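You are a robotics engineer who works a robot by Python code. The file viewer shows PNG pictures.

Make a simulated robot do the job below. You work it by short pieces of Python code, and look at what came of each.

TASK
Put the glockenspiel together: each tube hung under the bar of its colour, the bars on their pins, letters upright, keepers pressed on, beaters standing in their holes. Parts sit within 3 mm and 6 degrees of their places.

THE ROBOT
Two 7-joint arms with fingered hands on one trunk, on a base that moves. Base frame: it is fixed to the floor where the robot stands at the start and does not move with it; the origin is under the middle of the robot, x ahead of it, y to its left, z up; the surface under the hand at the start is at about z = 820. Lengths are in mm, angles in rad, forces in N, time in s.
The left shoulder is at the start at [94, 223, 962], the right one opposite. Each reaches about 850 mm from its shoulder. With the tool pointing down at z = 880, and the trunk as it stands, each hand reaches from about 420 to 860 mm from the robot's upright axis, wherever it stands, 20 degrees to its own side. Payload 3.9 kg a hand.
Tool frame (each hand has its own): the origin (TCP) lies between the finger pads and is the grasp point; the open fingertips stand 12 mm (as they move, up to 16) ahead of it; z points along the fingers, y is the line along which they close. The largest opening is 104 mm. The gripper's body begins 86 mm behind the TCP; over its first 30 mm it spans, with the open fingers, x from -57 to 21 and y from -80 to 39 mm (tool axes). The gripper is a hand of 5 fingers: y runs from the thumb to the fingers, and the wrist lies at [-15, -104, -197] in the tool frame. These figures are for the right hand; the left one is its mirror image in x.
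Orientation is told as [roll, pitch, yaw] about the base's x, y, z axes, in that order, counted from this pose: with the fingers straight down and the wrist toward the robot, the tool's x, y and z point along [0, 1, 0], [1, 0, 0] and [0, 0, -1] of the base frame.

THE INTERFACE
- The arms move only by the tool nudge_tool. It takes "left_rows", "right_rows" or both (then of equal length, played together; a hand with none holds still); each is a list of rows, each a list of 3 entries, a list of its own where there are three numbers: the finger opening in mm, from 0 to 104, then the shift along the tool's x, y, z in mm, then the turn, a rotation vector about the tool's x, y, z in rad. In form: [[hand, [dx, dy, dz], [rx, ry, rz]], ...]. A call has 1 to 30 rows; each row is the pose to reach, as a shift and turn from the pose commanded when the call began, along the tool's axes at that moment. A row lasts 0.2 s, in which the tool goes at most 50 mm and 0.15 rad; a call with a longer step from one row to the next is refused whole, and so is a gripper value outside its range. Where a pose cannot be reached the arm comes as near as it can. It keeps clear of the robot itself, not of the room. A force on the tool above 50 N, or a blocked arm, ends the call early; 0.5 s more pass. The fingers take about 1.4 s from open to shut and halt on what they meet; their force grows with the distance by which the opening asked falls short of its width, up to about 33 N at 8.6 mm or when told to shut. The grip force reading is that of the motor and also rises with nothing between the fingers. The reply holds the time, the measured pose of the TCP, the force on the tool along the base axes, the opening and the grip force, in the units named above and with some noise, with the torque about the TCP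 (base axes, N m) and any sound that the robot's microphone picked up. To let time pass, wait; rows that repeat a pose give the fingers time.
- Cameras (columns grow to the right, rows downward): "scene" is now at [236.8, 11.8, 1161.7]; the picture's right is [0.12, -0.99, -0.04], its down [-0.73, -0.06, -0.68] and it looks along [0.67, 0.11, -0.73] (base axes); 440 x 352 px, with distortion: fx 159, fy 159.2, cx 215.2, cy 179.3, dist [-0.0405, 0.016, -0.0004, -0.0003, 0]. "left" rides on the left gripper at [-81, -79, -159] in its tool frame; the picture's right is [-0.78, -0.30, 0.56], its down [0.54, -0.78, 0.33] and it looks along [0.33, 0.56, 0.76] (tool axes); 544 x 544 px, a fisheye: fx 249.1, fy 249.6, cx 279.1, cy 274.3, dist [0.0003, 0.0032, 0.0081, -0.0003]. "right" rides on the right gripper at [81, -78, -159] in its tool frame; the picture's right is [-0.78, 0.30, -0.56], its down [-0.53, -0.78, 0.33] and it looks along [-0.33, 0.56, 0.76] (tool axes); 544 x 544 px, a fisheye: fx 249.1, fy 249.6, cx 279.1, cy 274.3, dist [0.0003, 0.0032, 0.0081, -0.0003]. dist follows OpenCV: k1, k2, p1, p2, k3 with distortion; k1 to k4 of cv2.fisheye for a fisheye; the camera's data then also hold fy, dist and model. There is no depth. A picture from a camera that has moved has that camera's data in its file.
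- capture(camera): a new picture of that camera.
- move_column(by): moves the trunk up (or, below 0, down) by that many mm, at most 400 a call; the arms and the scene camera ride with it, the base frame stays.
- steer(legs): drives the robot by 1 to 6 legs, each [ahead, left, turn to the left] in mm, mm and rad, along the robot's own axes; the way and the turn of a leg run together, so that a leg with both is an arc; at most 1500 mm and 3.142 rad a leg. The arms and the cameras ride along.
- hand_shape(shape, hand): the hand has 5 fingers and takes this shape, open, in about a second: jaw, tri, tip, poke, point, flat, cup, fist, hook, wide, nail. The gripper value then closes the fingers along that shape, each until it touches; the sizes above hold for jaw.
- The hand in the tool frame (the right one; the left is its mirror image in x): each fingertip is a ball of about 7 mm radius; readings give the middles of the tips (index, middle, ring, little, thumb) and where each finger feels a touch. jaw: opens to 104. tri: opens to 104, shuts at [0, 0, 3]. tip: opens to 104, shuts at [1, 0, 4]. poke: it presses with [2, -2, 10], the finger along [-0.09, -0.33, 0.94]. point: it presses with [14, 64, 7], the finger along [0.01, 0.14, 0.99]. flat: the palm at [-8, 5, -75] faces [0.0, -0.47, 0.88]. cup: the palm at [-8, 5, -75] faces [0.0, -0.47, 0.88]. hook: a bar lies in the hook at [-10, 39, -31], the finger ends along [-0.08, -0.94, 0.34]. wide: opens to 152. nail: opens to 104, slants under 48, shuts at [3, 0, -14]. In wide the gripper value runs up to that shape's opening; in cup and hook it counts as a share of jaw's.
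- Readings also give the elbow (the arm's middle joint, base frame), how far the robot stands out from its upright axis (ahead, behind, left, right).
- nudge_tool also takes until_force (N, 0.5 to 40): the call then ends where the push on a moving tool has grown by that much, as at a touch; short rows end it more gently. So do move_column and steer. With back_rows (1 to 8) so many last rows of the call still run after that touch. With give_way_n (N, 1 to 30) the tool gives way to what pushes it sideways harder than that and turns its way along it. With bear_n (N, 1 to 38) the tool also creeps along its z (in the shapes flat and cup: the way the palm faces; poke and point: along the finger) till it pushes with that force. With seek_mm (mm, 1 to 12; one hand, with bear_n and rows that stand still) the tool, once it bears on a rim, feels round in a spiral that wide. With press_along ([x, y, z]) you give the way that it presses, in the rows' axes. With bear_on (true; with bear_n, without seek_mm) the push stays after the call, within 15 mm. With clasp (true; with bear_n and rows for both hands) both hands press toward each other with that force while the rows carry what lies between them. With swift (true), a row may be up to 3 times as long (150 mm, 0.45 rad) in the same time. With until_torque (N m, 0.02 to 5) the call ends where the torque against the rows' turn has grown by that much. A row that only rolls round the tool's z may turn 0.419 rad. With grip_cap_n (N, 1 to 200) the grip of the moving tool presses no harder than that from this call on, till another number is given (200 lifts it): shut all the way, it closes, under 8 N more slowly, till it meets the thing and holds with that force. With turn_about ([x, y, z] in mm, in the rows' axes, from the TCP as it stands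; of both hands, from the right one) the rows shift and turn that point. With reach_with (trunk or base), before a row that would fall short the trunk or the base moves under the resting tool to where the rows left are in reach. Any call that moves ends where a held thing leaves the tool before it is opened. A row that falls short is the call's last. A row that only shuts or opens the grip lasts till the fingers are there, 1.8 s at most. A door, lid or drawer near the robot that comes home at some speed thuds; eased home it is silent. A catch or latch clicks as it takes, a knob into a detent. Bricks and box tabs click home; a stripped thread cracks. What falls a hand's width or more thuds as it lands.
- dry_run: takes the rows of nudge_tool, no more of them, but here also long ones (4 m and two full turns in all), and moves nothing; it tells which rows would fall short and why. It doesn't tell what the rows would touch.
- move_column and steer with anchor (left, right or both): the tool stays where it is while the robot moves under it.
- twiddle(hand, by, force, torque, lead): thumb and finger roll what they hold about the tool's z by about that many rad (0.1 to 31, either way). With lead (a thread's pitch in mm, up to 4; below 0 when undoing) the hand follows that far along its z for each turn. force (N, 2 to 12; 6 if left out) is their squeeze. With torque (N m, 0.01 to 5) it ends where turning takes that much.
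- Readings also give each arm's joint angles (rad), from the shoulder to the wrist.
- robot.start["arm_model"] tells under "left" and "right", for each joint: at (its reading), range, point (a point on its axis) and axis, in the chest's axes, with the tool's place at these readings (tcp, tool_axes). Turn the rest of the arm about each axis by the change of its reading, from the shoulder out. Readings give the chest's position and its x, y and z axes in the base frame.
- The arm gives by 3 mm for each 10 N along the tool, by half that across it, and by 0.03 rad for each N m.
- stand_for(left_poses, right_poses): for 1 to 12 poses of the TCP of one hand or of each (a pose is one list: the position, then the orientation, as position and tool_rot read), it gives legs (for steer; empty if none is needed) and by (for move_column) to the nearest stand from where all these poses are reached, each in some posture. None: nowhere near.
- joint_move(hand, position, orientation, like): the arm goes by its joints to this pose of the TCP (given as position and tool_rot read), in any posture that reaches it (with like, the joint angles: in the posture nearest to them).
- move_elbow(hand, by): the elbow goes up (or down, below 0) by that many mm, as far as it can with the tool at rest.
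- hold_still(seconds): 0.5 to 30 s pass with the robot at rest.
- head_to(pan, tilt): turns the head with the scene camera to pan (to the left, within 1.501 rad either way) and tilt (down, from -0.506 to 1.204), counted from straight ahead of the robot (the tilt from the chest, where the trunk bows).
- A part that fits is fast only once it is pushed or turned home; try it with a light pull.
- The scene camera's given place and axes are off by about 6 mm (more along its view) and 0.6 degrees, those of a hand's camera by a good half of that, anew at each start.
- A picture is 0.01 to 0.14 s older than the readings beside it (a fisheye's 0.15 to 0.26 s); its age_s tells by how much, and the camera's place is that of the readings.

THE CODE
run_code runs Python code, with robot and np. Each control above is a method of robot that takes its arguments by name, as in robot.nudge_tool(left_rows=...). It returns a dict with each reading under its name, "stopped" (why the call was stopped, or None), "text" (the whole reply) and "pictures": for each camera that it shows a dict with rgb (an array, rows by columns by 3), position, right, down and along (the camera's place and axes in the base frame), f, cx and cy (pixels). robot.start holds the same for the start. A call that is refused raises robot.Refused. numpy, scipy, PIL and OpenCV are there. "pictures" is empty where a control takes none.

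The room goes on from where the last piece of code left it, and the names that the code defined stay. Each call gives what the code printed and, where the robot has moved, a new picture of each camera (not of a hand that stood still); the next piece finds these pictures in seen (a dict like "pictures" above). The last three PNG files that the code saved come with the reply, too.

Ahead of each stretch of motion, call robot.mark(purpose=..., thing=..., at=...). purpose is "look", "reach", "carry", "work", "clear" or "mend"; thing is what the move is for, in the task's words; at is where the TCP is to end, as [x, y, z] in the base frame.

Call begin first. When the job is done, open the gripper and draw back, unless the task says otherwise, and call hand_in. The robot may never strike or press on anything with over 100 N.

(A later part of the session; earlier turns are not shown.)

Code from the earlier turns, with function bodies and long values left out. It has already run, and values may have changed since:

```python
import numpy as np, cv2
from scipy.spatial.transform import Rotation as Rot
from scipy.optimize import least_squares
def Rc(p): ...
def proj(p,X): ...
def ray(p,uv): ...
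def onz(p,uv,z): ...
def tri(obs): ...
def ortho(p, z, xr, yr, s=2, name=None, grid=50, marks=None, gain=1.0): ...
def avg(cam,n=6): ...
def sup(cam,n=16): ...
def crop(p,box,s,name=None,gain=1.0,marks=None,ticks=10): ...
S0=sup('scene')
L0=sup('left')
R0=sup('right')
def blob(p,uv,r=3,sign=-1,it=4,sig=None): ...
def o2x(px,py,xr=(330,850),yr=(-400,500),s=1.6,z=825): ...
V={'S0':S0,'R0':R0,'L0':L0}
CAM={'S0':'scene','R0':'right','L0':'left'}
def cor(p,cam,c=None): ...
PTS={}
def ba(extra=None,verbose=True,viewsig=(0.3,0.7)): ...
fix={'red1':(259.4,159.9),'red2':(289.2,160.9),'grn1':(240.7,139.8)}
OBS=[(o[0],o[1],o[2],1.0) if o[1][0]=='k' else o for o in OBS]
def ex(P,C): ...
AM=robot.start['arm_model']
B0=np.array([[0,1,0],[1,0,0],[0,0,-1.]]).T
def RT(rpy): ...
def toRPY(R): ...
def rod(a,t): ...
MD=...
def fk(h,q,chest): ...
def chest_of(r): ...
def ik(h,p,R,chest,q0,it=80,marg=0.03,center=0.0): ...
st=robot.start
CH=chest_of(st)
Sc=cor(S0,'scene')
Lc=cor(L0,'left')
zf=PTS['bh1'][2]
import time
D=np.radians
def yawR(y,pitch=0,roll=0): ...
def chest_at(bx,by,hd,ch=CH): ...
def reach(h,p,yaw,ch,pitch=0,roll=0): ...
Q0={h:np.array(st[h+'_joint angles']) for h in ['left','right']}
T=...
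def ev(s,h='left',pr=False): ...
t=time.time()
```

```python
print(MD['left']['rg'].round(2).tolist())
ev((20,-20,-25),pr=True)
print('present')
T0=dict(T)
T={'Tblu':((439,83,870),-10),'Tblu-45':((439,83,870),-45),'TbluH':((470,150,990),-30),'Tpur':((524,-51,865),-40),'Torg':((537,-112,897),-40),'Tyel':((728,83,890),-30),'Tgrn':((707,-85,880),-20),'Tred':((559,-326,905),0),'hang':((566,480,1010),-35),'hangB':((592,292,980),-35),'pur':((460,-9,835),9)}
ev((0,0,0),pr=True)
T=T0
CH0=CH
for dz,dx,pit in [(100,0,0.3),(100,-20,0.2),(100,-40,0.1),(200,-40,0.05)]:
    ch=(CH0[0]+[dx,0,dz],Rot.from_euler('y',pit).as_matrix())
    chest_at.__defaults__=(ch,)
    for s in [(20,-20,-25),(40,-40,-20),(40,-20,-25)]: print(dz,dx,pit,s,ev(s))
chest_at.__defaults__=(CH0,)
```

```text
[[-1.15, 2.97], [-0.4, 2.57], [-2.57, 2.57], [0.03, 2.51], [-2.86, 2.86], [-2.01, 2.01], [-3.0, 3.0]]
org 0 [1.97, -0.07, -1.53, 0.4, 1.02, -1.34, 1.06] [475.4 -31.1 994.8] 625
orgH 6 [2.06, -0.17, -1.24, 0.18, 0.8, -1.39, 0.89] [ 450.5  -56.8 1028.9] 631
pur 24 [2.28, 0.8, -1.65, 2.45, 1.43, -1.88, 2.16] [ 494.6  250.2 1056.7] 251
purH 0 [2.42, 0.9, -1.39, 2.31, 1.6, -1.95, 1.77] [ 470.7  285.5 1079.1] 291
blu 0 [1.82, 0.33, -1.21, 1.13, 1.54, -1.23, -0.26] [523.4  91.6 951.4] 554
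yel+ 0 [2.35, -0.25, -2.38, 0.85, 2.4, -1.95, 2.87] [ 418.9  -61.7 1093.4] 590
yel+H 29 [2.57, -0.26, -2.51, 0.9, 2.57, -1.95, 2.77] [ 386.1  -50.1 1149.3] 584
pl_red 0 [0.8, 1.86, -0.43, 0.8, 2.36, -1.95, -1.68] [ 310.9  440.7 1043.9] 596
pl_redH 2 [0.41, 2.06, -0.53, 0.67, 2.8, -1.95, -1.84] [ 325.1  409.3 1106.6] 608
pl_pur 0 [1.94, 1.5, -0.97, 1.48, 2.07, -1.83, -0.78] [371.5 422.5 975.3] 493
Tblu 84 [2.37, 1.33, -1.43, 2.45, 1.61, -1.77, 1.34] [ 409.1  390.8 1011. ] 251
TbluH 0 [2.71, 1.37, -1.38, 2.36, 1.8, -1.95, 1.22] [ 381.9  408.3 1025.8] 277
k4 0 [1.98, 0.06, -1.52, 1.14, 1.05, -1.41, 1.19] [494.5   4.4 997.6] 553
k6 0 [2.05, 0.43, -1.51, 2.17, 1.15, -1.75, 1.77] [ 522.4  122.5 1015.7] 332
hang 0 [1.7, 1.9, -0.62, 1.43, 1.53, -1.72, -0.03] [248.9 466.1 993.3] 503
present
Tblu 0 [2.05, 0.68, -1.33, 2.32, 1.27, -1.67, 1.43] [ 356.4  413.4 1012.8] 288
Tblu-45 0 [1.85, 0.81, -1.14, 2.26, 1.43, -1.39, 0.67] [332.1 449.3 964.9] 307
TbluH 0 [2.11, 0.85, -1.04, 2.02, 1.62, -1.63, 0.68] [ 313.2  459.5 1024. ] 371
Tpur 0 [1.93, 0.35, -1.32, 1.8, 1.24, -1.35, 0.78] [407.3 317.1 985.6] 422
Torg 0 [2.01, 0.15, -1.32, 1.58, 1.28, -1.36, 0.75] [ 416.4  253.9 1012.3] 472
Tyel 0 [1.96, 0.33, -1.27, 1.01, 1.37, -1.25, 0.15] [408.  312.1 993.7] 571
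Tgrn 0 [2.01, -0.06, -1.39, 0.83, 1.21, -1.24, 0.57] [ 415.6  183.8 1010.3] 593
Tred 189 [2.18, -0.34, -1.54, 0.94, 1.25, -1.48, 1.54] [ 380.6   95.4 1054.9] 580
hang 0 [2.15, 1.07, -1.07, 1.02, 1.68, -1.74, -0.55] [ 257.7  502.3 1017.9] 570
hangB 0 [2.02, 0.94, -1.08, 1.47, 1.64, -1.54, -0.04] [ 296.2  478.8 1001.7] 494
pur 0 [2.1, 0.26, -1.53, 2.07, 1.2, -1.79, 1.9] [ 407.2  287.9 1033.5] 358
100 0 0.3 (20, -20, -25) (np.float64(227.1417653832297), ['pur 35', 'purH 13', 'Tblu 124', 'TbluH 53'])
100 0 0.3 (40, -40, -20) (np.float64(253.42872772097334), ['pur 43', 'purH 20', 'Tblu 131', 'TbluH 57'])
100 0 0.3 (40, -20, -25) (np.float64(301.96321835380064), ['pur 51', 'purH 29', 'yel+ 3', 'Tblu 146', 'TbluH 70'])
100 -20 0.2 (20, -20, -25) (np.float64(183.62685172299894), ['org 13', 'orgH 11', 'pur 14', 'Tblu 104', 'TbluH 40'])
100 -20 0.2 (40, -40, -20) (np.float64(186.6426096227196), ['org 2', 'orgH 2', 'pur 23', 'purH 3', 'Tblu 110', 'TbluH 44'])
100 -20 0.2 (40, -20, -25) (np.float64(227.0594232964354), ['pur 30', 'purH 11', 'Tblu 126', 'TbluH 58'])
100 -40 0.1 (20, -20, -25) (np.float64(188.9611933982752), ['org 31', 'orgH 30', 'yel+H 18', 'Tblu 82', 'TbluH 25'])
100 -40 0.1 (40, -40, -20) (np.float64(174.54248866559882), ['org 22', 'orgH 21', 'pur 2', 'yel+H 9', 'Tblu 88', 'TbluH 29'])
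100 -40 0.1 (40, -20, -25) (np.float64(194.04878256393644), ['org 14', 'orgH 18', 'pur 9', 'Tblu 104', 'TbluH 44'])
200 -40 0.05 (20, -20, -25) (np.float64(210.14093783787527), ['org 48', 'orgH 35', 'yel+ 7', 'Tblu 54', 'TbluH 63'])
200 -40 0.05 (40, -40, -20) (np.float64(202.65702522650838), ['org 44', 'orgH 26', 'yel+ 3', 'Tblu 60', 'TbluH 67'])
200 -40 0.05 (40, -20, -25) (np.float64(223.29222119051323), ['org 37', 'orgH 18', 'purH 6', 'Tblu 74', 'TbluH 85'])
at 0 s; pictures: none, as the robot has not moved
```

```python
from scipy.spatial.transform import Slerp
LAST={'r':robot.start}
def upd(r):
    if 'left_position' in r: LAST['r']=r
    return r
def pose(h='left'):
    r=LAST['r']; return np.array(r[h+'_position'],float),RT(r[h+'_tool_rot'])
def show(r=None,h='left'):
    r=r or LAST['r']
    print('t',r['clock'],'p',r[h+'_position'],'rpy',np.round(np.degrees(r[h+'_tool_rot']),2).tolist(),'F',r[h+'_force'],'M',r[h+'_moment'],'w',r[h+'_grip_width'],'gf',r[h+'_grip_force'],'elb',r[h+'_elbow'],'stop',r['stopped'])
    ex_=[l for l in r['text'].split('\n') if not any(l.startswith(k) for k in ['clock','left_p','left_tool','left_force:','left_mom','left_grip','left_shape','left_fingertips','left_joint','left_elbow','right_','trunk','robot x','stands','chest','head'])]
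    if ex_: print('   ',ex_)
CMD={}
def cmd(h='left'): return CMD[h] if h in CMD else pose(h)
def plan(wps,h='left',v=38,w=0.125,blend=40,n=None,op0=None):
    p0,R0_=cmd(h); op0=OPEN[h] if op0 is None else op0
    Ps=[p0];Rs=[R0_];Os=[op0]
    for p,R,o in wps:
        Ps.append(np.array(p,float));Rs.append(Rs[-1] if R is None else R);Os.append(Os[-1] if o is None else o)
    Ps=np.array(Ps); sl=Slerp(np.arange(len(Rs)),Rot.from_matrix(np.array(Rs)))
    seg=np.array([max(np.linalg.norm(Ps[i+1]-Ps[i])/v,Rot.from_matrix(Rs[i].T@Rs[i+1]).magnitude()/w,1e-3) for i in range(len(Ps)-1)])
    cum=np.concatenate([[0],np.cumsum(seg)]); Ltot=cum[-1]
    N=n or int(np.ceil(Ltot+1.5)); 
    tt=np.linspace(0,N,2001); ramp=min(2.0,N/2); vel=np.minimum(1,np.minimum(tt,N-tt)/ramp+0.12); s=np.cumsum(vel); s=(s-s[0])/(s[-1]-s[0])*Ltot
    ss=np.interp(np.arange(1,N+1),tt,s); out=[]
    for x in ss:
        u=np.interp(x,cum,np.arange(len(cum))); i=min(int(u),len(Ps)-2); p=Ps[i]+(u-i)*(Ps[i+1]-Ps[i])
        for j in range(1,len(Ps)-1):
            la=np.linalg.norm(Ps[j]-Ps[j-1]);lb=np.linalg.norm(Ps[j+1]-Ps[j])
            if la<1e-6 or lb<1e-6: continue
            b=min(blend,la/2,lb/2); d=(u-j)*(la if u<j else lb)
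            if abs(u-j)<=1 and abs(d)<b:
                t=(d+b)/(2*b); A=Ps[j]-(Ps[j]-Ps[j-1])/la*b; B=Ps[j]+(Ps[j+1]-Ps[j])/lb*b
                p=(1-t)**2*A+2*t*(1-t)*Ps[j]+t*t*B
        out.append((p,sl(min(u,len(Ps)-1)).as_matrix(),float(np.interp(u,np.arange(len(Os)),Os))))
    return out
def torows(pl,h='left'):
    p0,R0_=cmd(h); return [[round(float(o),2),np.round(R0_.T@(p-p0),3).tolist(),np.round(Rot.from_matrix(R0_.T@R).as_rotvec(),5).tolist()] for p,R,o in pl]
OPEN={'left':104,'right':104}
def run(pl,h='left',quiet=False,**kw):
    for i in range(0,len(pl),30):
        part=pl[i:i+30]
        r=upd(robot.nudge_tool(**{h+'_rows':torows(part,h)},**kw)); OPEN[h]=part[-1][2]
        if r['stopped'] or any(k in kw for k in ['bear_n','give_way_n','seek_mm']): CMD.pop(h,None)
        else: CMD[h]=(part[-1][0],part[-1][1])
        if not quiet: show(r,h)
        if r['stopped']: break
    return r
def dry(pl,h='left'):
    k=max(1,int(np.ceil(len(pl)/30))); r=robot.dry_run(**{h+'_rows':torows(pl[::-1][::k][::-1],h)}); print('dry:',r['text'][:500]); return r
def go(wps,h='left',v=38,w=0.125,blend=40,n=None,**kw): return run(plan(wps,h,v,w,blend,n),h,**kw)
def snap(name,cam='left',n=6):
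    ps=[robot.capture(camera=cam)['pictures'][cam] for i in range(n)]
    p=dict(ps[-1]); p['rgb']=np.mean([q['rgb'].astype(np.float32) for q in ps[1:]],0); p['read']=LAST['r']
    V[name]=p;CAM[name]=cam; return p
def C(name): return cor(V[name],CAM[name])
robot.mark(purpose='reach',thing='blue tube',at=[439,83,868])
r=upd(robot.hand_shape(shape='tip',hand='left')); print(r['text'])
pl=plan([((468,112,1040),yawR(-25),75)]); dry(pl)
r=run(pl); print(r['text'])
snap('L1')
crop(V['L1'],(0,0,544,544),2.5,'a.png',1.2,ticks=50)
```

```text
clock: 0.9
left_position: [502.2, 141.1, 1185.8]
left_tool_rot: [0.0, 0.002, 0.002]
left_force: [0.4, 0.0, -0.5]
left_moment: [-0.01, 0.03, -0.01]
left_grip_width: 103.2
left_grip_force: 0.1
left_shape: tip
left_fingertips: [[-1.2, 58.5, 2.9], [9.1, -3.9, -43.3], [24.9, -8.5, -50.0], [36.4, -8.5, -55.0], [0.2, -58.7, 2.6]]
left_joint angles: [2.585, 0.457, -1.161, 1.314, 1.517, -2.012, 0.86]
left_elbow: [316.2, 352.2, 1164.8]
right_position: [388.4, -201.8, 1162.3]
right_tool_rot: [0.002, 0.002, -0.001]
right_force: [0.7, -0.3, -0.1]
right_moment: [0.0, -0.01, -0.02]
right_grip_width: 103.9
right_grip_force: 0.1
right_shape: jaw
right_fingertips: [[6.2, 58.2, 3.2], [-10.9, 59.5, 4.3], [-27.9, 58.9, -0.2], [-42.8, 56.6, -18.5], [-0.1, -59.4, 2.1]]
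right_joint angles: [2.787, 0.78, -1.274, 1.726, -1.279, 2.011, -2.1]
right_elbow: [238.0, -439.6, 1161.6]
trunk travel left (down, up): [-100.0, 291.0]
robot x, y, heading: [-1.7, -0.1, 0.001]
stands out: [569.0, 446.0, 430.0, 515.0]
chest position: [57.5, 0.4, 972.2]
chest axes: [[0.9547, 0.0001, -0.2975], [0.0, 1.0, 0.0004], [0.2975, -0.0004, 0.9547]]
head pan, tilt: [0.129, 0.524]
dry: every row is in reach
left fingertips at the last pose, as now bent (base frame): [[519.0, 87.0, 1038.0], [467.0, 123.0, 1084.0], [470.0, 139.0, 1091.0], [473.0, 149.0, 1096.0], [413.0, 138.0, 1039.0]]
t 3.2 p [467.9, 112.5, 1041.1] rpy [0.17, -0.11, -24.58] F [-0.6, -0.8, -0.5] M [-0.02, -0.02, 0.02] w 74.7 gf 0.0 elb [318.8, 424.5, 1087.6] stop None
    ["left joints allow a turn about the tool's z of: [2.094, -2.094]"]
clock: 3.2
left_position: [467.9, 112.5, 1041.1]
left_tool_rot: [0.003, -0.002, -0.429]
left_force: [-0.6, -0.8, -0.5]
left_moment: [-0.02, -0.02, 0.02]
left_grip_width: 74.7
left_grip_force: 0.0
left_shape: tip
left_fingertips: [[-0.1, 43.9, 3.7], [9.0, -4.5, -46.8], [24.4, -5.9, -54.9], [37.1, -8.2, -60.7], [-0.9, -44.5, 3.2]]
left_joint angles: [2.363, 0.723, -1.203, 1.901, 1.684, -1.644, 0.829]
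left_elbow: [318.8, 424.5, 1087.6]
right_position: [388.5, -202.0, 1162.4]
right_tool_rot: [0.001, 0.002, -0.001]
right_force: [0.1, -0.2, -0.1]
right_moment: [-0.01, 0.0, 0.01]
right_grip_width: 103.9
right_grip_force: 0.1
right_shape: jaw
right_fingertips: [[6.2, 58.2, 3.2], [-10.9, 59.5, 4.3], [-27.9, 58.9, -0.2], [-42.8, 56.6, -18.5], [-0.1, -59.4, 2.1]]
right_joint angles: [2.789, 0.78, -1.274, 1.723, -1.281, 2.014, -2.103]
right_elbow: [239.0, -435.9, 1163.2]
left joints allow a turn about the tool's z of: [2.094, -2.094]
trunk travel left (down, up): [-100.0, 291.0]
robot x, y, heading: [-1.7, -0.1, 0.001]
stands out: [520.0, 446.0, 499.0, 515.0]
chest position: [58.6, -0.2, 972.0]
chest axes: [[0.9544, 0.0001, -0.2985], [0.0, 1.0, 0.0002], [0.2985, -0.0002, 0.9544]]
head pan, tilt: [0.129, 0.524]
at 3 s; pictures: scene, left, a.png
```

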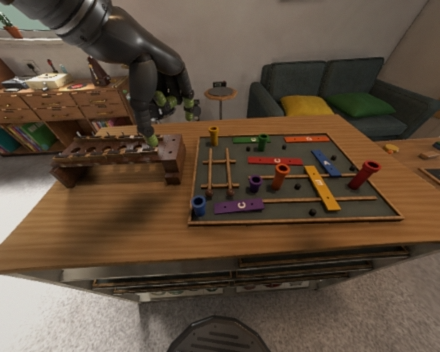

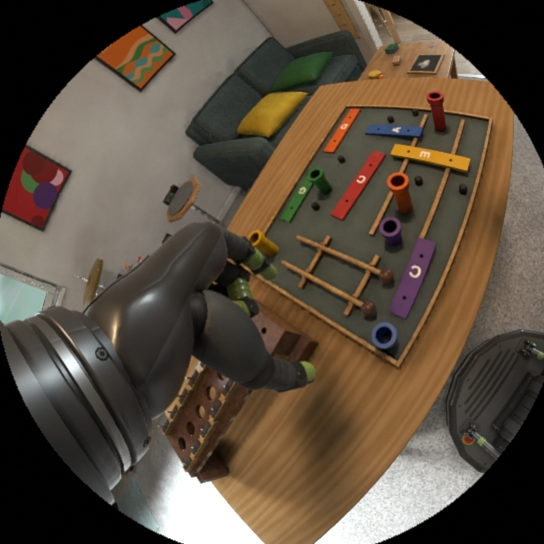

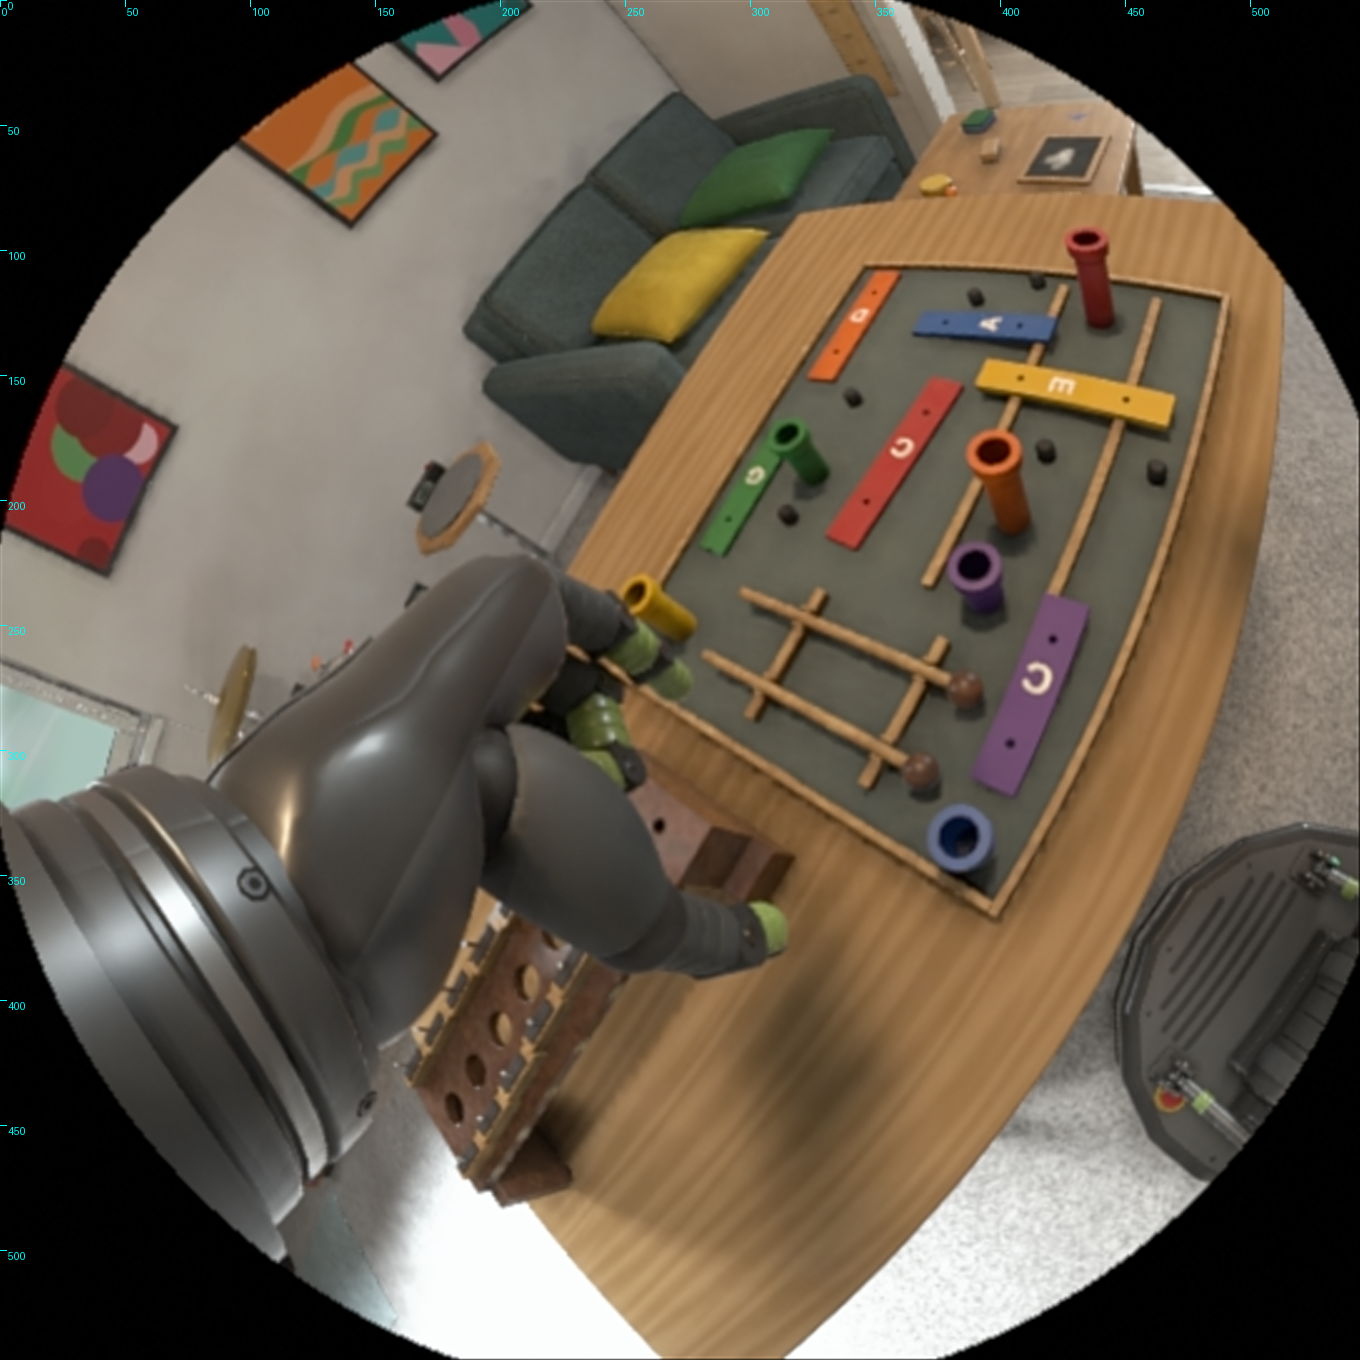

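```python
def samp(p,X):
    uv=proj(p,X).astype(np.float32); sh=uv.shape[:-1]
    uv=uv.reshape(sh[0],-1,2) if len(sh)>1 else uv.reshape(1,-1,2)
    return cv2.remap(p['rgb'].astype(np.float32),uv[...,0],uv[...,1],cv2.INTER_CUBIC).reshape(sh+(3,))
def circ(p,c,r,dr=3,it=3,angs=None,pol=0,fixr=False):
    c=np.array(c,float); a=np.linspace(0,2*np.pi,48,endpoint=False) if angs is None else D(np.array(angs))
    for k in range(it):
        rs=np.arange(r-dr,r+dr+.01,0.1)
        X=c+np.stack([np.outer(np.cos(a),rs),np.outer(np.sin(a),rs),np.zeros((len(a),len(rs)))],-1)
        s=cv2.GaussianBlur(samp(p,X),(9,1),2); g=np.gradient(s,axis=1)
        g=np.linalg.norm(g,axis=2) if pol==0 else pol*g.sum(2)
        j=g.argmax(1); rr=rs[j]; ok=(j>0)&(j<len(rs)-1); wt=np.minimum(g.max(1)/np.median(g.max(1)),1)*ok
        pts=c[:2]+np.stack([np.cos(a)*rr,np.sin(a)*rr],1)
        f=least_squares(lambda x:wt*(np.linalg.norm(pts-x[:2],axis=1)-(r if fixr else x[2])),[c[0],c[1],r],loss='cauchy',f_scale=0.3)
        c[:2]=f.x[:2]; r=f.x[2] if not fixr else r; dr=max(1.5,dr*0.7)
    return c,r,np.median(np.abs(f.fun))
def setobs(k,n,uv,sg):
    global OBS
    OBS=[o for o in OBS if not(o[0]==k and o[1]==n)]+[(k,n,np.array(uv,float),sg)]
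def addblobs(k,names,rmm=4.5,sg=0.25,tol=3):
    p=C(k); out=[]
    for n in names:
        uv=proj(p,PTS[n]); d=np.linalg.norm(PTS[n]-p['position']); r=max(2.5,(8 if n[:2]=='bh' else rmm)*p['f']/d)
        u2=blob(p,uv,r,it=6)
        if np.linalg.norm(u2-uv)<tol: setobs(k,n,u2,sg); out.append(u2)
        else: print('skip',n,u2-uv)
    return out
def addtubes(k,names,r0=10.0):
    p=C(k); out=[]
    for n in names:
        c,r,e=circ(p,PTS[n],r0,pol=1); print(k,n,c,round(r,2),round(e,2)); uv=proj(p,c); setobs(k,n,uv,0.3); out.append(uv)
    return out
m=addblobs('L1',['red1','red2','pur1','pur2','yel1','yel2','blu1','blu2','org1','org2','grn1','bh2'])
TN=['Tblu','Tpur','Torg','Tgrn','Tyel','Tred']
m+=addtubes('L1',TN); addtubes('L0',TN[:5]); addtubes('R0',TN); 
OBS=[o for o in OBS if o[1][0]!='k']
def ex(P,C): return np.array([(P[n][2]-np.mean([P[m][2] for m in ['red1','red2','org1','org2','grn1']]))/0.3 for n in ['red1','red2','org1','org2','grn1']])
ba(ex,verbose=2)
crop(V['L1'],(240,80,500,370),4.5,'a.png',1.2,m,ticks=20)
```

```text
L1 Tblu [439.2  83.1 871.8] 10.98 0.23
L1 Tpur [525.4 -53.  864.5] 10.56 0.19
L1 Torg [ 538.3 -113.8  897.7] 10.94 0.29
L1 Tgrn [710. -86. 879.] 10.25 0.34
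L1 Tyel [730.7  82.2 889.8] 10.58 0.34
L1 Tred [ 560.2 -330.9  904.2] 10.34 0.35
L0 Tblu [438.1  83.7 871.8] 10.89 0.32
L0 Tpur [523.6 -51.  864.5] 10.63 0.35
L0 Torg [ 536.4 -112.   897.7] 10.67 0.32
L0 Tgrn [707.  -84.6 879. ] 10.44 0.3
L0 Tyel [727.1  83.5 889.8] 10.42 0.43
R0 Tblu [438.9  84.  871.8] 10.62 0.28
R0 Tpur [523.9 -51.3 864.5] 10.52 0.3
R0 Torg [ 536.2 -111.9  897.7] 10.63 0.37
R0 Tgrn [706.7 -85.  879. ] 10.45 0.34
R0 Tyel [727.   83.4 889.8] 10.5 0.37
R0 Tred [ 558.1 -325.6  904.2] 10.41 0.31
cost 9.2 n 191
scene [ 0.9 -7.1 -6.5  0.5  8.7  2.8] +- [2.  2.6 2.5 4.4 3.9 3.5]
left [-2.1  2.7  5.7 -4.5 -1.3 -3.1] +- [1.8 1.7 2.6 2.9 3.  3.1]
right [ 0.5  1.7  0.2 -0.7  0.4  3.2] +- [2.3 2.1 2.5 3.5 3.2 3.2]
L0 rms 0.08 [-0.   0.  -0.  -0.2 -0.  -0.1] []
L1 rms 0.06 [-0.  -0.   0.1  0.1  0.   0. ] []
R0 rms 0.07 [ 0.   0.   0.  -0.   0.   0.1] []
S0 rms 0.12 [ 0. -0. -0.  0.  0.  0.] []
red1 [640.6 -74.  837. ] [2.3 2.3 4. ]
red2 [ 642.8 -167.2  837. ] [2.5 2.7 4. ]
pur1 [453.1  24.2 839. ] [1.7 1.8 3.9]
pur2 [463.7 -40.8 844.7] [1.8 2.  3.8]
yel1 [ 580.8 -219.2  845.7] [2.4 2.9 3.9]
yel2 [ 498.4 -229.1  845.6] [2.1 2.8 3.8]
blu1 [ 679.3 -268.   839.5] [2.9 3.3 4.1]
blu2 [ 608.4 -277.1  844.4] [2.6 3.2 4. ]
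org1 [ 769.6 -209.9  837. ] [3.1 3.1 4. ]
org2 [ 779.9 -297.1  837. ] [3.4 3.6 4. ]
grn1 [749.6 -13.5 837. ] [2.6 2.3 4. ]
bh1 [630.7 191.6 907.2] [2.2 1.8 3.9]
bh2 [572.1 184.1 906.3] [2.  1.6 3.8]
Tyel [720.6  82.7 897.2] [2.8 2.  4. ]
Tgrn [702.5 -82.6 884.7] [2.8 2.4 4. ]
Torg [ 533.9 -109.5  903.5] [2.  2.3 3.6]
Tpur [521.  -49.5 871.6] [1.9 2.1 3.8]
Tblu [436.9  83.5 879. ] [1.6 1.6 3.9]
Tred [ 554.2 -319.5  911.8] [2.6 3.4 3.7]
at 3 s; pictures: a.png
```

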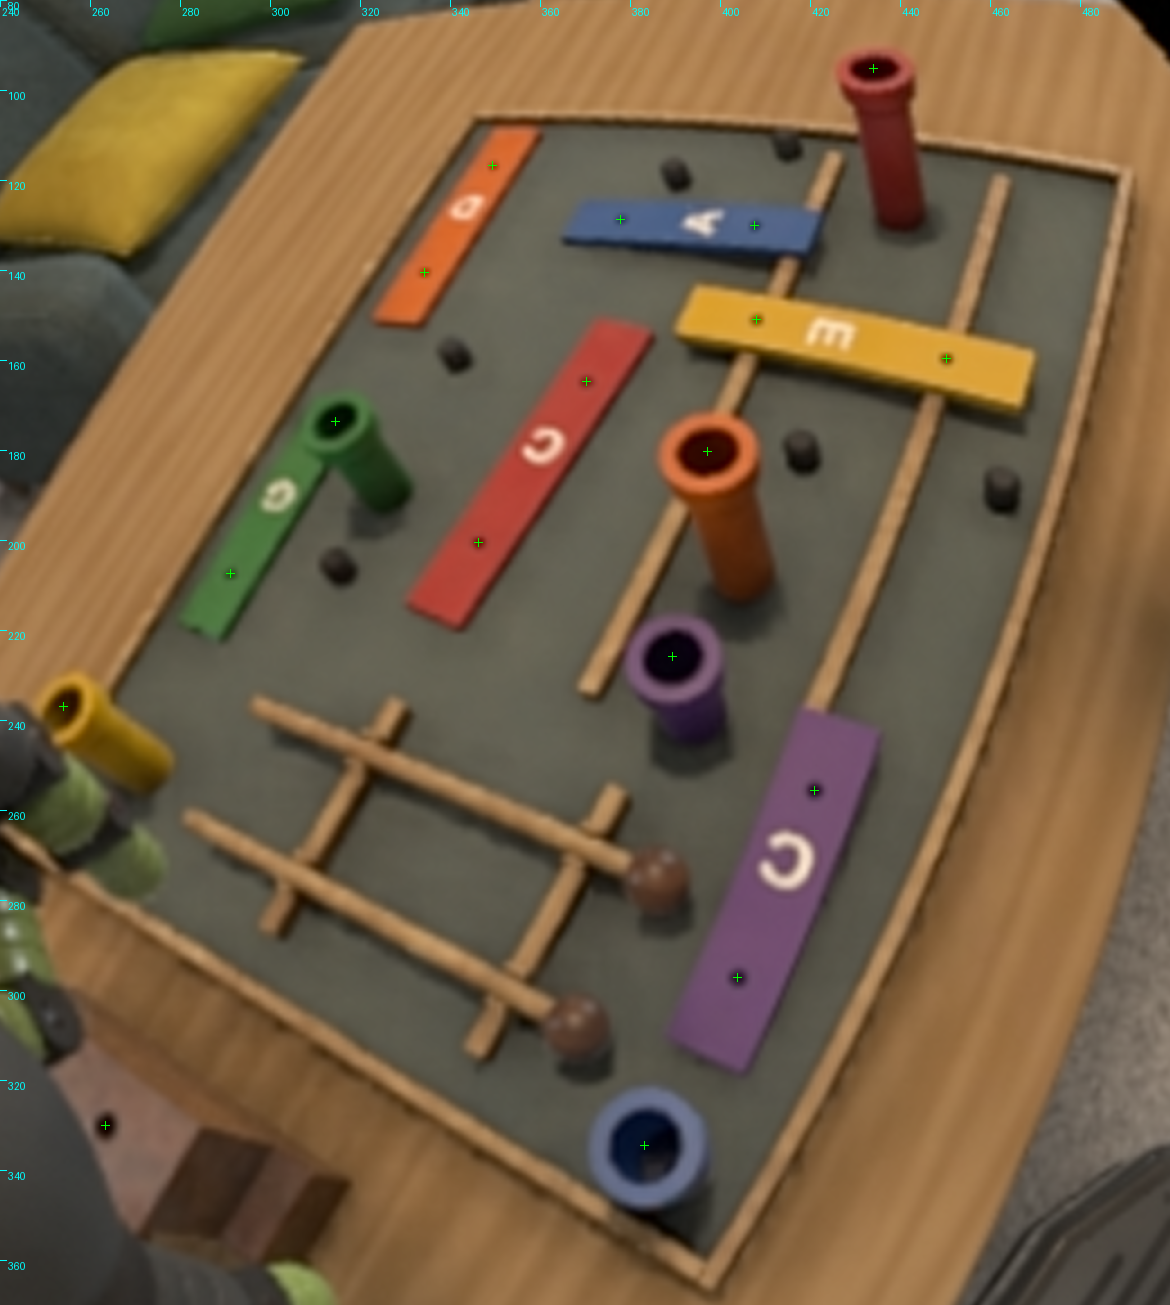

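```python
pl=plan([((437,83.5,925),yawR(-52),52)]); dry(pl)
r=run(pl); print(r['left_fingertips'])
snap('L2'); p=C('L2')
P,R=pose()
ft=[P+R@np.array(f) for f in r['left_fingertips']]
mk=[proj(p,PTS[n]) for n in PTS]+[proj(p,f) for f in ft]
crop(V['L2'],(0,0,544,544),2.5,'a.png',1.2,mk,ticks=50)
crop(V['L2'],(230,240,380,390),8,'b.png',1.2,mk)
```

```text
dry: every row is in reach
left fingertips at the last pose, as now bent (base frame): [[463.0, 49.0, 922.0], [440.0, 93.0, 973.0], [451.0, 105.0, 981.0], [460.0, 113.0, 987.0], [407.0, 119.0, 923.0]]
t 4.9 p [434.8, 84.7, 927.1] rpy [0.17, 0.06, -52.08] F [-0.6, 0.0, -0.1] M [0.0, 0.0, -0.02] w 51.7 gf 0.1 elb [320.4, 450.8, 1012.1] stop None
    ["left joints allow a turn about the tool's z of: [3.142, -3.142]"]
[[-0.4, 33.0, 3.8], [9.0, -4.5, -46.8], [24.4, -5.9, -54.9], [37.1, -8.2, -60.7], [-1.0, -32.8, 3.4]]
at 5 s; pictures: scene, left, a.png, b.png
```

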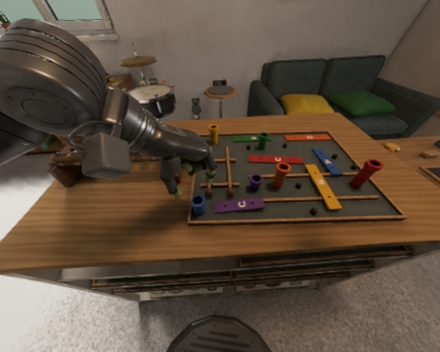

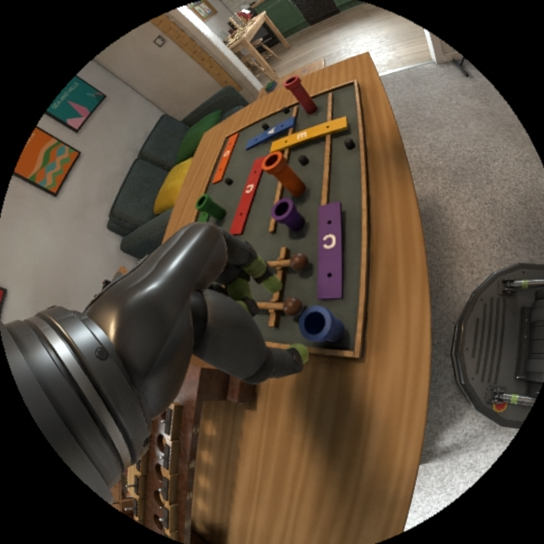

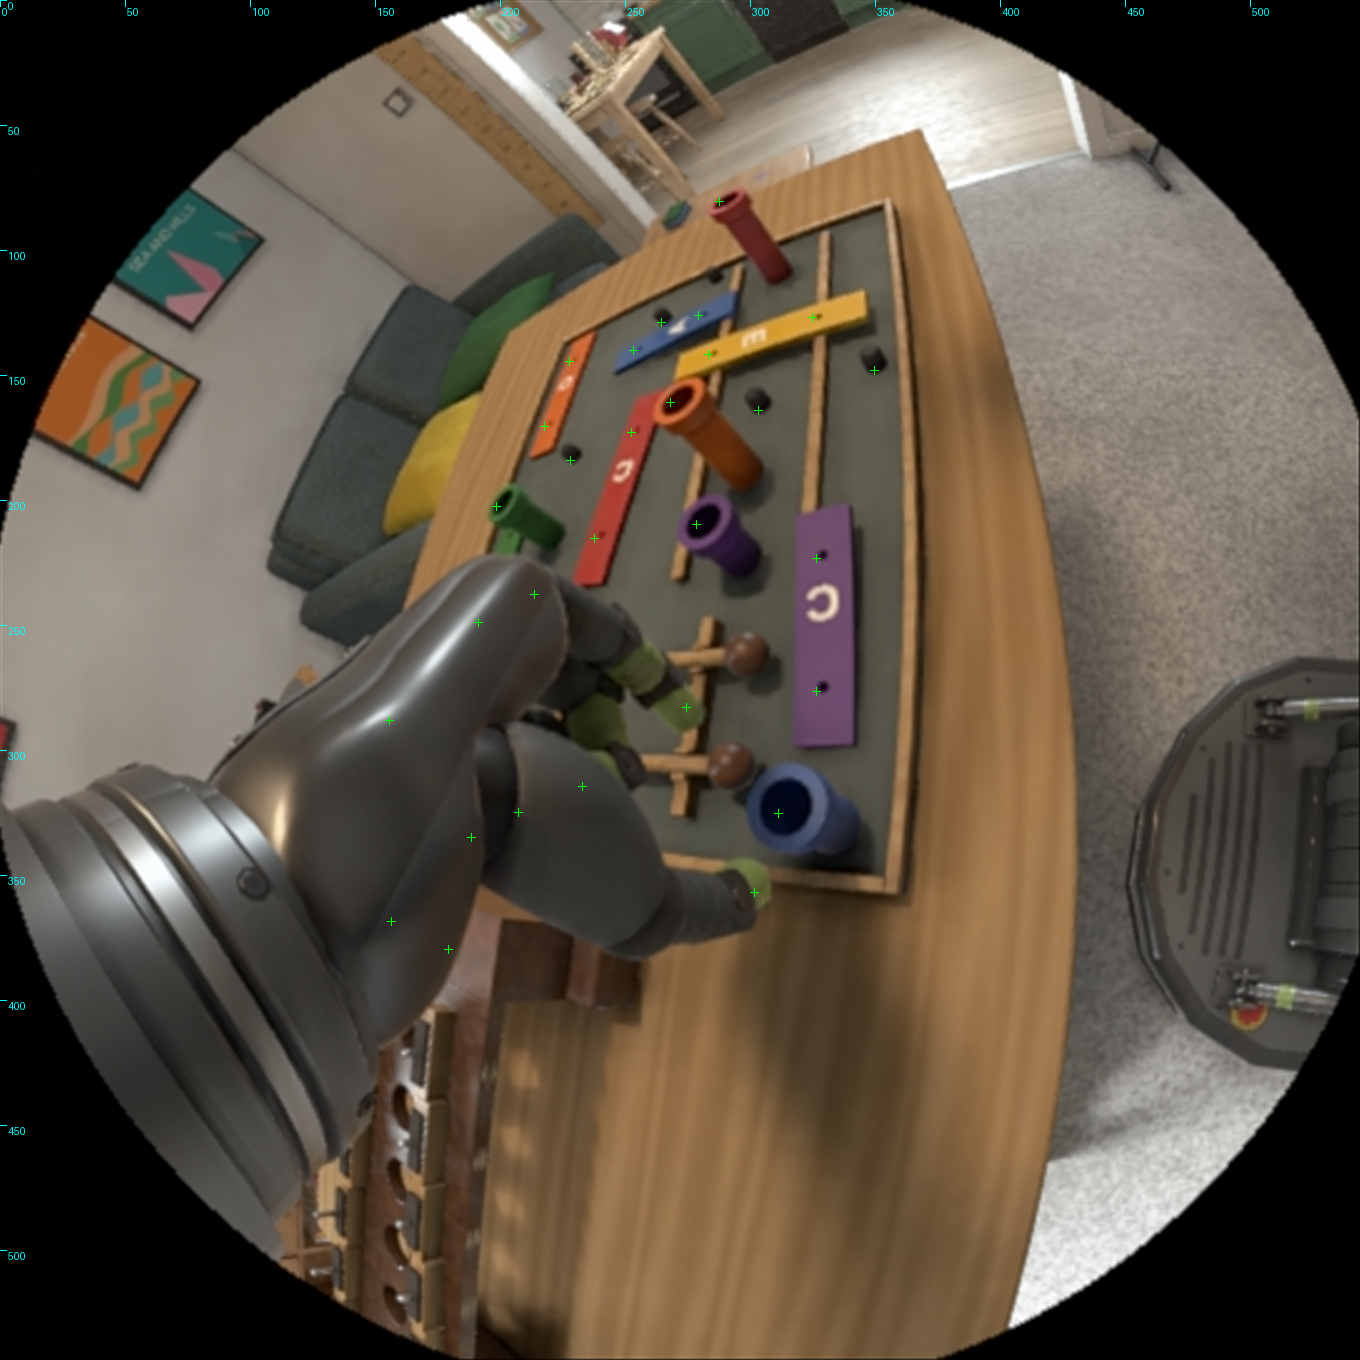

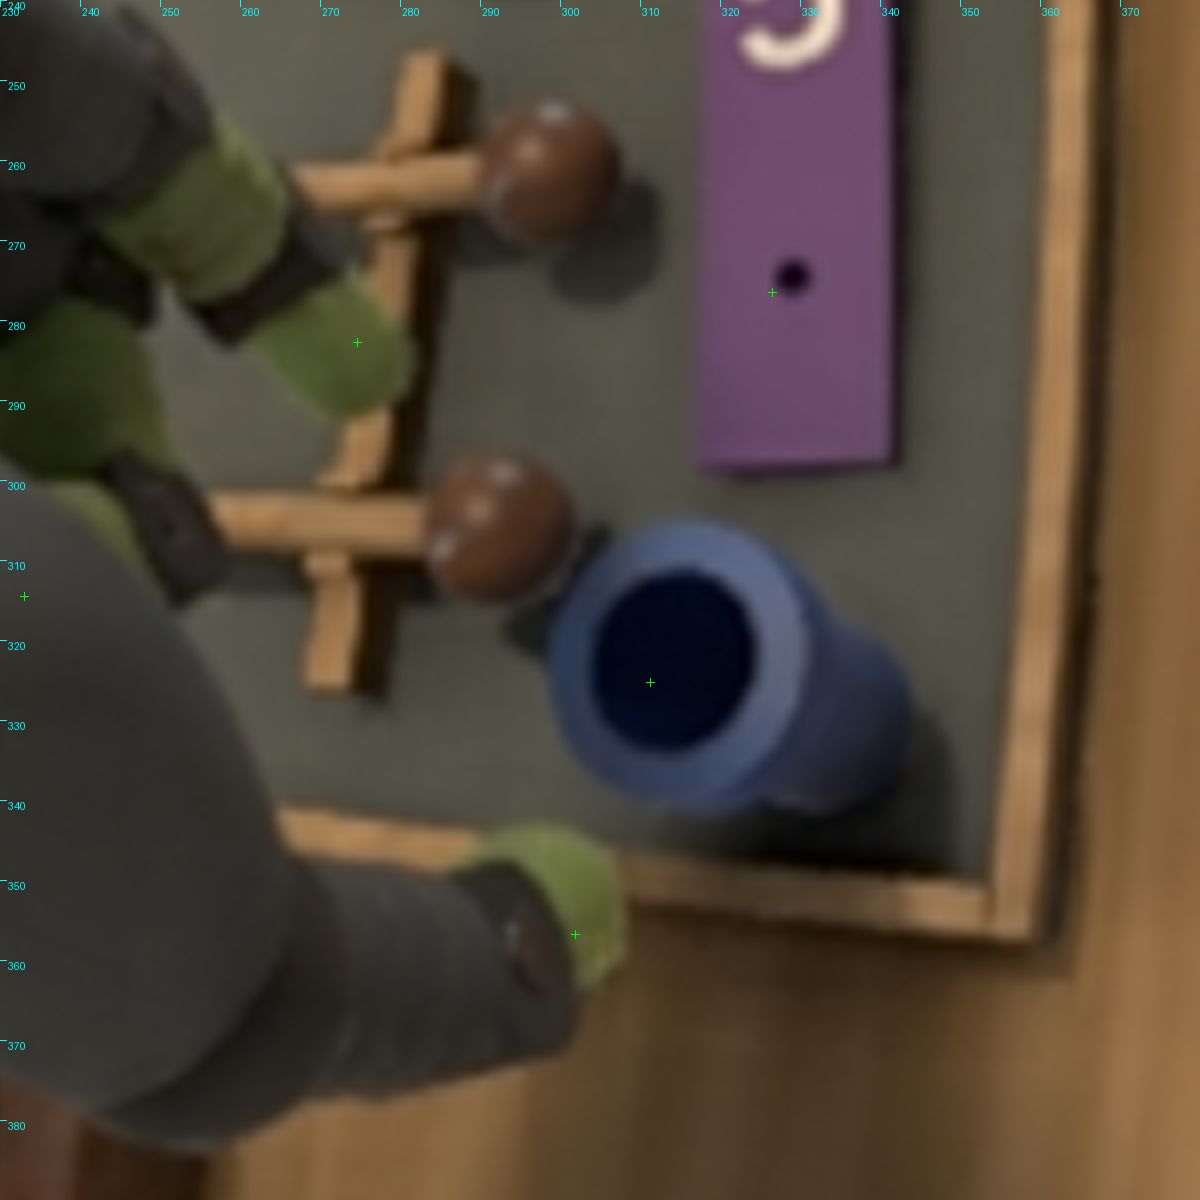

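```python
print(r['text'])
for k in ['L0','L1','L2']:
    rd=V[k].get('read',robot.start); P=np.array(rd['left_position']);R=RT(rd['left_tool_rot'])
    print(k,R.T@(V[k]['position']-P),np.round(R.T@Rc(V[k]).T,4).T.tolist())
p=C('L2')
for n in ['pur1','pur2','yel1','yel2','red1']:
    u=blob(p,proj(p,PTS[n])+[2.3,-1.3],3.2 if n[0]=='p' else 2.5,it=6); setobs('L2',n,u,0.25); print(n,u-proj(p,PTS[n]))
for n in ['Tblu','Tpur','Torg']:
    c0=onz(p,proj(p,PTS[n])+[3,-2],PTS[n][2]); c,rr,e=circ(p,c0,10.3,pol=1); print(n,c,rr,e); setobs('L2',n,proj(p,c),0.3)
ba(ex,verbose=2)
p=C('L2'); print(circ(p,PTS['Tblu'],10.3,pol=1),circ(p,PTS['Tblu'],16,angs=np.arange(-120,120,6)))
ortho(p,PTS['Tblu'][2],(390,490),(30,140),8,'a.png',grid=10,gain=1.5,marks=[PTS['Tblu']])
P,R=pose(); ft=[P+R@np.array(f) for f in r['left_fingertips']]
crop(V['L2'],(230,240,380,390),8,'b.png',1.2,[proj(p,f) for f in ft])
```

```text
clock: 4.9
left_position: [434.8, 84.7, 927.1]
left_tool_rot: [0.003, 0.001, -0.909]
left_force: [-0.6, 0.0, -0.1]
left_moment: [0.0, 0.0, -0.02]
left_grip_width: 51.7
left_grip_force: 0.1
left_shape: tip
left_fingertips: [[-0.4, 33.0, 3.8], [9.0, -4.5, -46.8], [24.4, -5.9, -54.9], [37.1, -8.2, -60.7], [-1.0, -32.8, 3.4]]
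left_joint angles: [2.087, 0.827, -1.196, 2.155, 1.688, -1.353, 0.499]
left_elbow: [320.4, 450.8, 1012.1]
right_position: [388.3, -201.9, 1162.6]
right_tool_rot: [0.001, 0.002, -0.001]
right_force: [-0.1, 0.8, -0.2]
right_moment: [0.01, -0.01, -0.03]
right_grip_width: 103.9
right_grip_force: 0.0
right_shape: jaw
right_fingertips: [[6.2, 58.2, 3.2], [-10.9, 59.5, 4.3], [-27.9, 58.9, -0.2], [-42.8, 56.6, -18.5], [-0.1, -59.4, 2.1]]
right_joint angles: [2.8, 0.773, -1.271, 1.712, -1.279, 2.021, -2.105]
right_elbow: [239.3, -435.2, 1158.6]
left joints allow a turn about the tool's z of: [3.142, -3.142]
trunk travel left (down, up): [-100.0, 291.0]
robot x, y, heading: [-1.7, -0.1, 0.001]
stands out: [499.0, 447.0, 524.0, 513.0]
chest position: [58.7, -0.9, 969.1]
chest axes: [[0.9528, 0.0001, -0.3037], [0.0, 1.0, 0.0001], [0.3037, -0.0001, 0.9528]]
head pan, tilt: [0.129, 0.524]
L0 [ -80.3  -78.2 -157.8] [[-0.7758, -0.2966, 0.5569], [0.5363, -0.7751, 0.3342], [0.3325, 0.5579, 0.7604]]
L1 [ -80.9  -80.2 -158.7] [[-0.7739, -0.2991, 0.5583], [0.5383, -0.775, 0.3311], [0.3336, 0.5568, 0.7607]]
L2 [ -81.   -77.7 -156.6] [[-0.7751, -0.2973, 0.5575], [0.5366, -0.7757, 0.3323], [0.3336, 0.5567, 0.7608]]
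pur1 [ 2.5 -1.9]
pur2 [ 2.3 -1.6]
yel1 [ 2.2 -0.8]
yel2 [ 2.2 -0.6]
red1 [ 2.6 -1.7]
Tblu [434.8  80.5 879. ] 10.62525669213458 0.14666939651066635
Tpur [517.1 -51.3 871.6] 10.206156546950199 0.34556672874792743
Torg [ 529.3 -110.2  903.5] 10.412579018875793 0.3098959003222368
cost 21.4 n 213
scene [-0.1 -4.2 -9.9 -0.1  7.6  3.8] +- [1.9 2.4 2.3 4.2 3.8 3.4]
left [-1.   5.8  2.5 -5.2 -3.3 -3.6] +- [1.7 1.5 2.3 2.8 2.8 3.1]
right [ 0.2  4.4 -3.  -1.2 -1.   2.8] +- [2.2 2.1 2.3 3.5 3.1 3.2]
L0 rms 0.08 [-0.2  0.1 -0.  -0.2 -0.4  0.1] []
L1 rms 0.10 [ 0.6 -0.3  0.1  0.5  1.3  0.4] []
L2 rms 0.14 [-0.3  0.2 -0.1 -0.4 -0.7 -0.6] []
R0 rms 0.08 [ 0.   0.  -0.  -0.  -0.   0.1] []
S0 rms 0.15 [-0. -0. -0. -0.  0.  0.] []
red1 [637.4 -73.6 835.7] [1.8 2.2 3.6]
red2 [ 639.8 -167.   835.7] [2.1 2.6 3.6]
pur1 [449.2  25.1 838.2] [1.2 1.6 3.5]
pur2 [460.  -40.1 843.7] [1.3 1.8 3.3]
yel1 [ 577.8 -219.5  844. ] [2.  2.7 3.5]
yel2 [ 495.  -229.6  843.7] [1.8 2.6 3.4]
blu1 [ 676.8 -268.3  837.9] [2.5 3.1 3.8]
blu2 [ 605.5 -277.6  842.8] [2.3 3.  3.6]
org1 [ 767.2 -209.8  835.7] [2.7 2.9 3.6]
org2 [ 777.5 -297.2  835.7] [3.  3.3 3.6]
grn1 [747.1 -12.6 835.7] [2.1 2.2 3.6]
bh1 [627.1 193.  907. ] [1.7 1.6 3.6]
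bh2 [568.3 185.5 906.1] [1.5 1.4 3.5]
Tyel [717.8  84.  896.4] [2.3 1.8 3.8]
Tgrn [699.7 -82.1 883.7] [2.3 2.3 3.7]
Torg [ 530.6 -109.4  901.9] [1.6 2.1 3.2]
Tpur [517.6 -49.  870.2] [1.4 1.9 3.3]
Tblu [432.7  84.5 879.3] [1.1 1.3 3.4]
Tred [ 551.1 -320.3  910.6] [2.3 3.2 3.4]
(array([432.5,  84.1, 879.3]), np.float64(10.651187096166684), np.float64(0.1526210415226385)) (array([432.3,  84. , 879.3]), np.float64(16.378324266988592), np.float64(0.18655168511977266))
at 5 s; pictures: a.png, b.png
```

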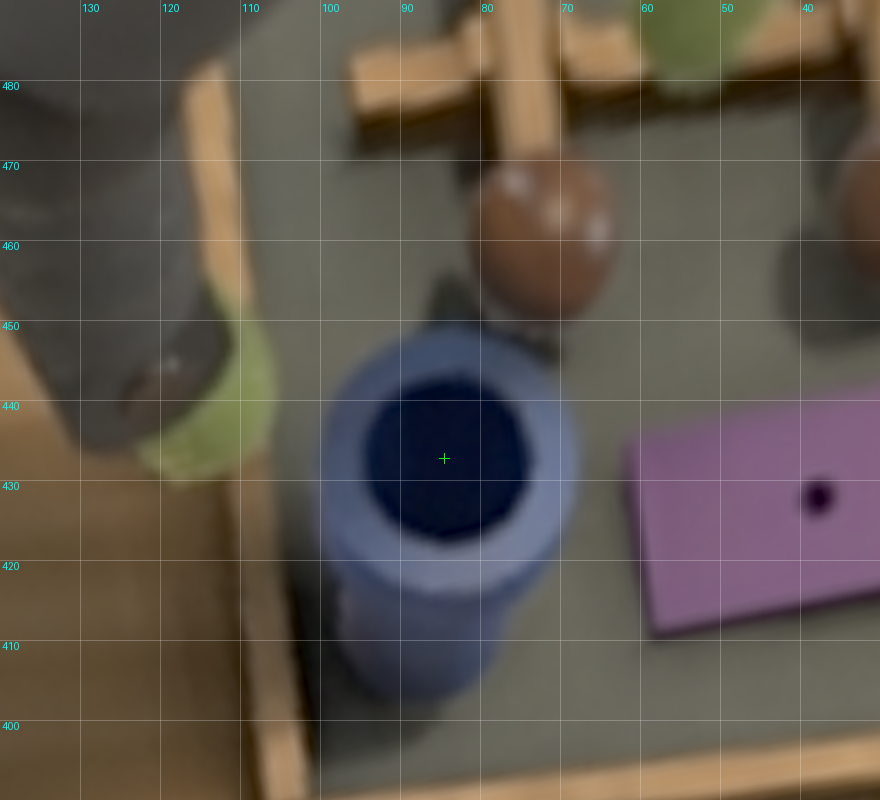

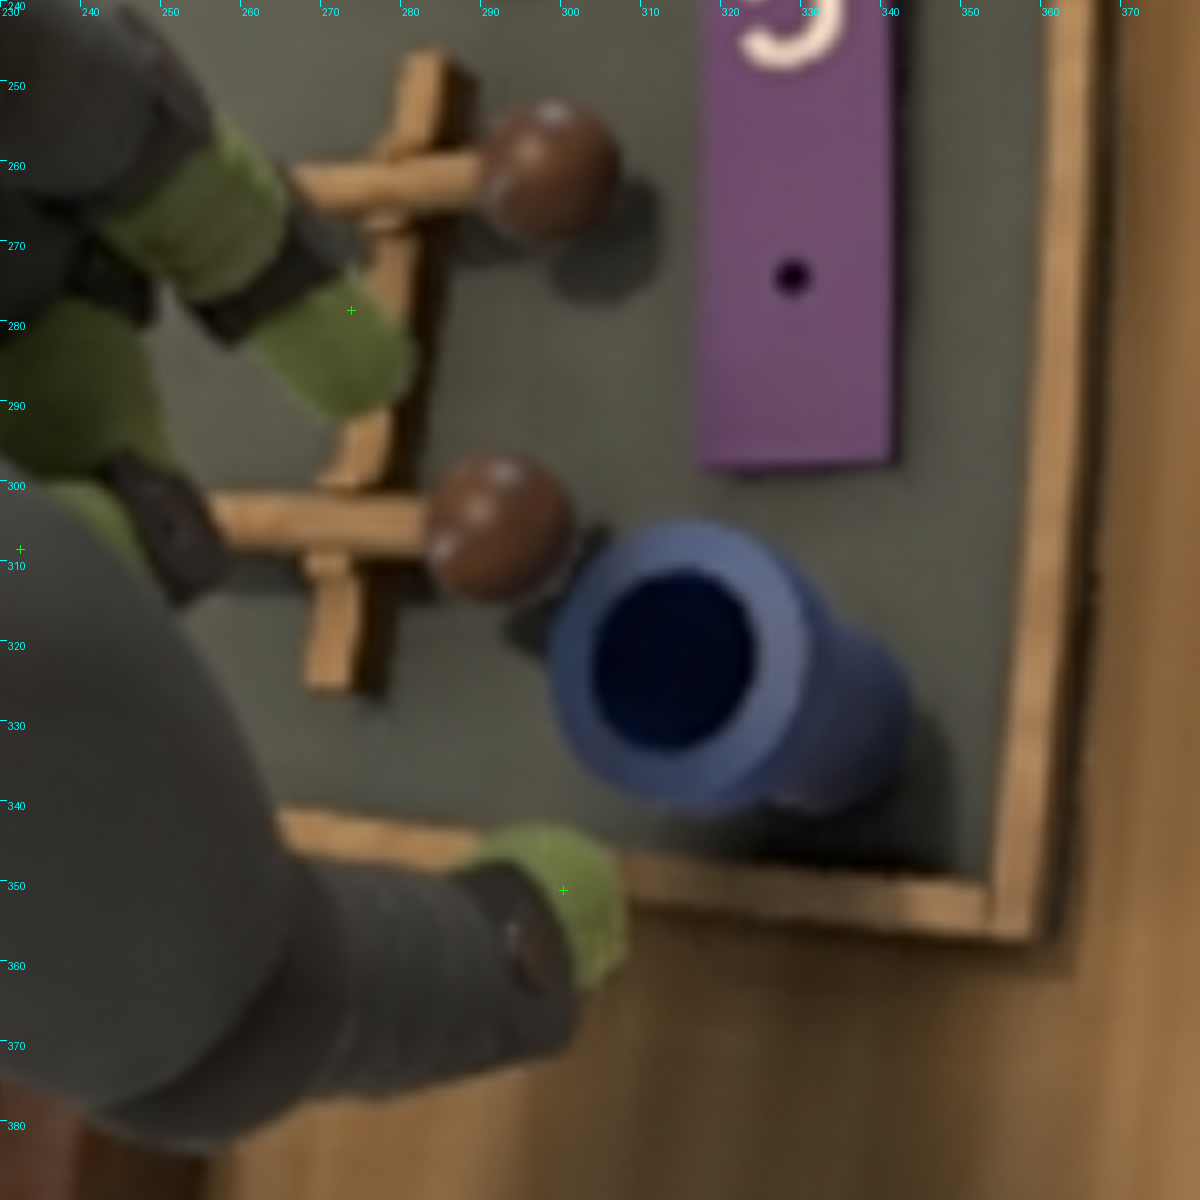

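```python
print(V['L2']['position'],seen['left']['position'],r['pictures'].keys() and r['pictures']['left']['position'])
c=robot.capture(camera='left'); print(c['pictures']['left']['position'],c['pictures']['left']['age_s'],c.keys())
print(np.abs(c['pictures']['left']['rgb'].astype(float)-V['L2']['rgb']).mean())
r=upd(robot.hold_still(seconds=0.5)); show(r); print(r['left_joint angles'],r['chest position'])
c=robot.capture(camera='left')['pictures']['left']; P,R=pose(); print(c['position'],R.T@(c['position']-P))
print(fk('left',r['left_joint angles'],chest_of(r))[0])
```

```text
[ 322.9   95.8 1083.5] [ 322.9   95.8 1083.5] dict_keys([])
[ 322.9   95.8 1083.5] 0.231 dict_keys(['stopped', 'text', 'taken', 'pictures'])
1.7605058855075257
t 5.4 p [435.2, 84.7, 926.9] rpy [0.11, 0.06, -52.08] F [0.3, 1.1, 0.4] M [0.0, 0.0, 0.0] w 52.0 gf 0.1 elb [320.4, 450.8, 1012.1] stop None
    ['left_mean force: [0.15, -0.18, -0.27]']
[2.087, 0.827, -1.196, 2.154, 1.686, -1.353, 0.501] [58.8, -0.9, 969.1]
[ 324.2   97.1 1082.7] [ -79.6  -78.2 -155.9]
[433.9  83.9 927.4]
at 5 s; pictures: scene
```

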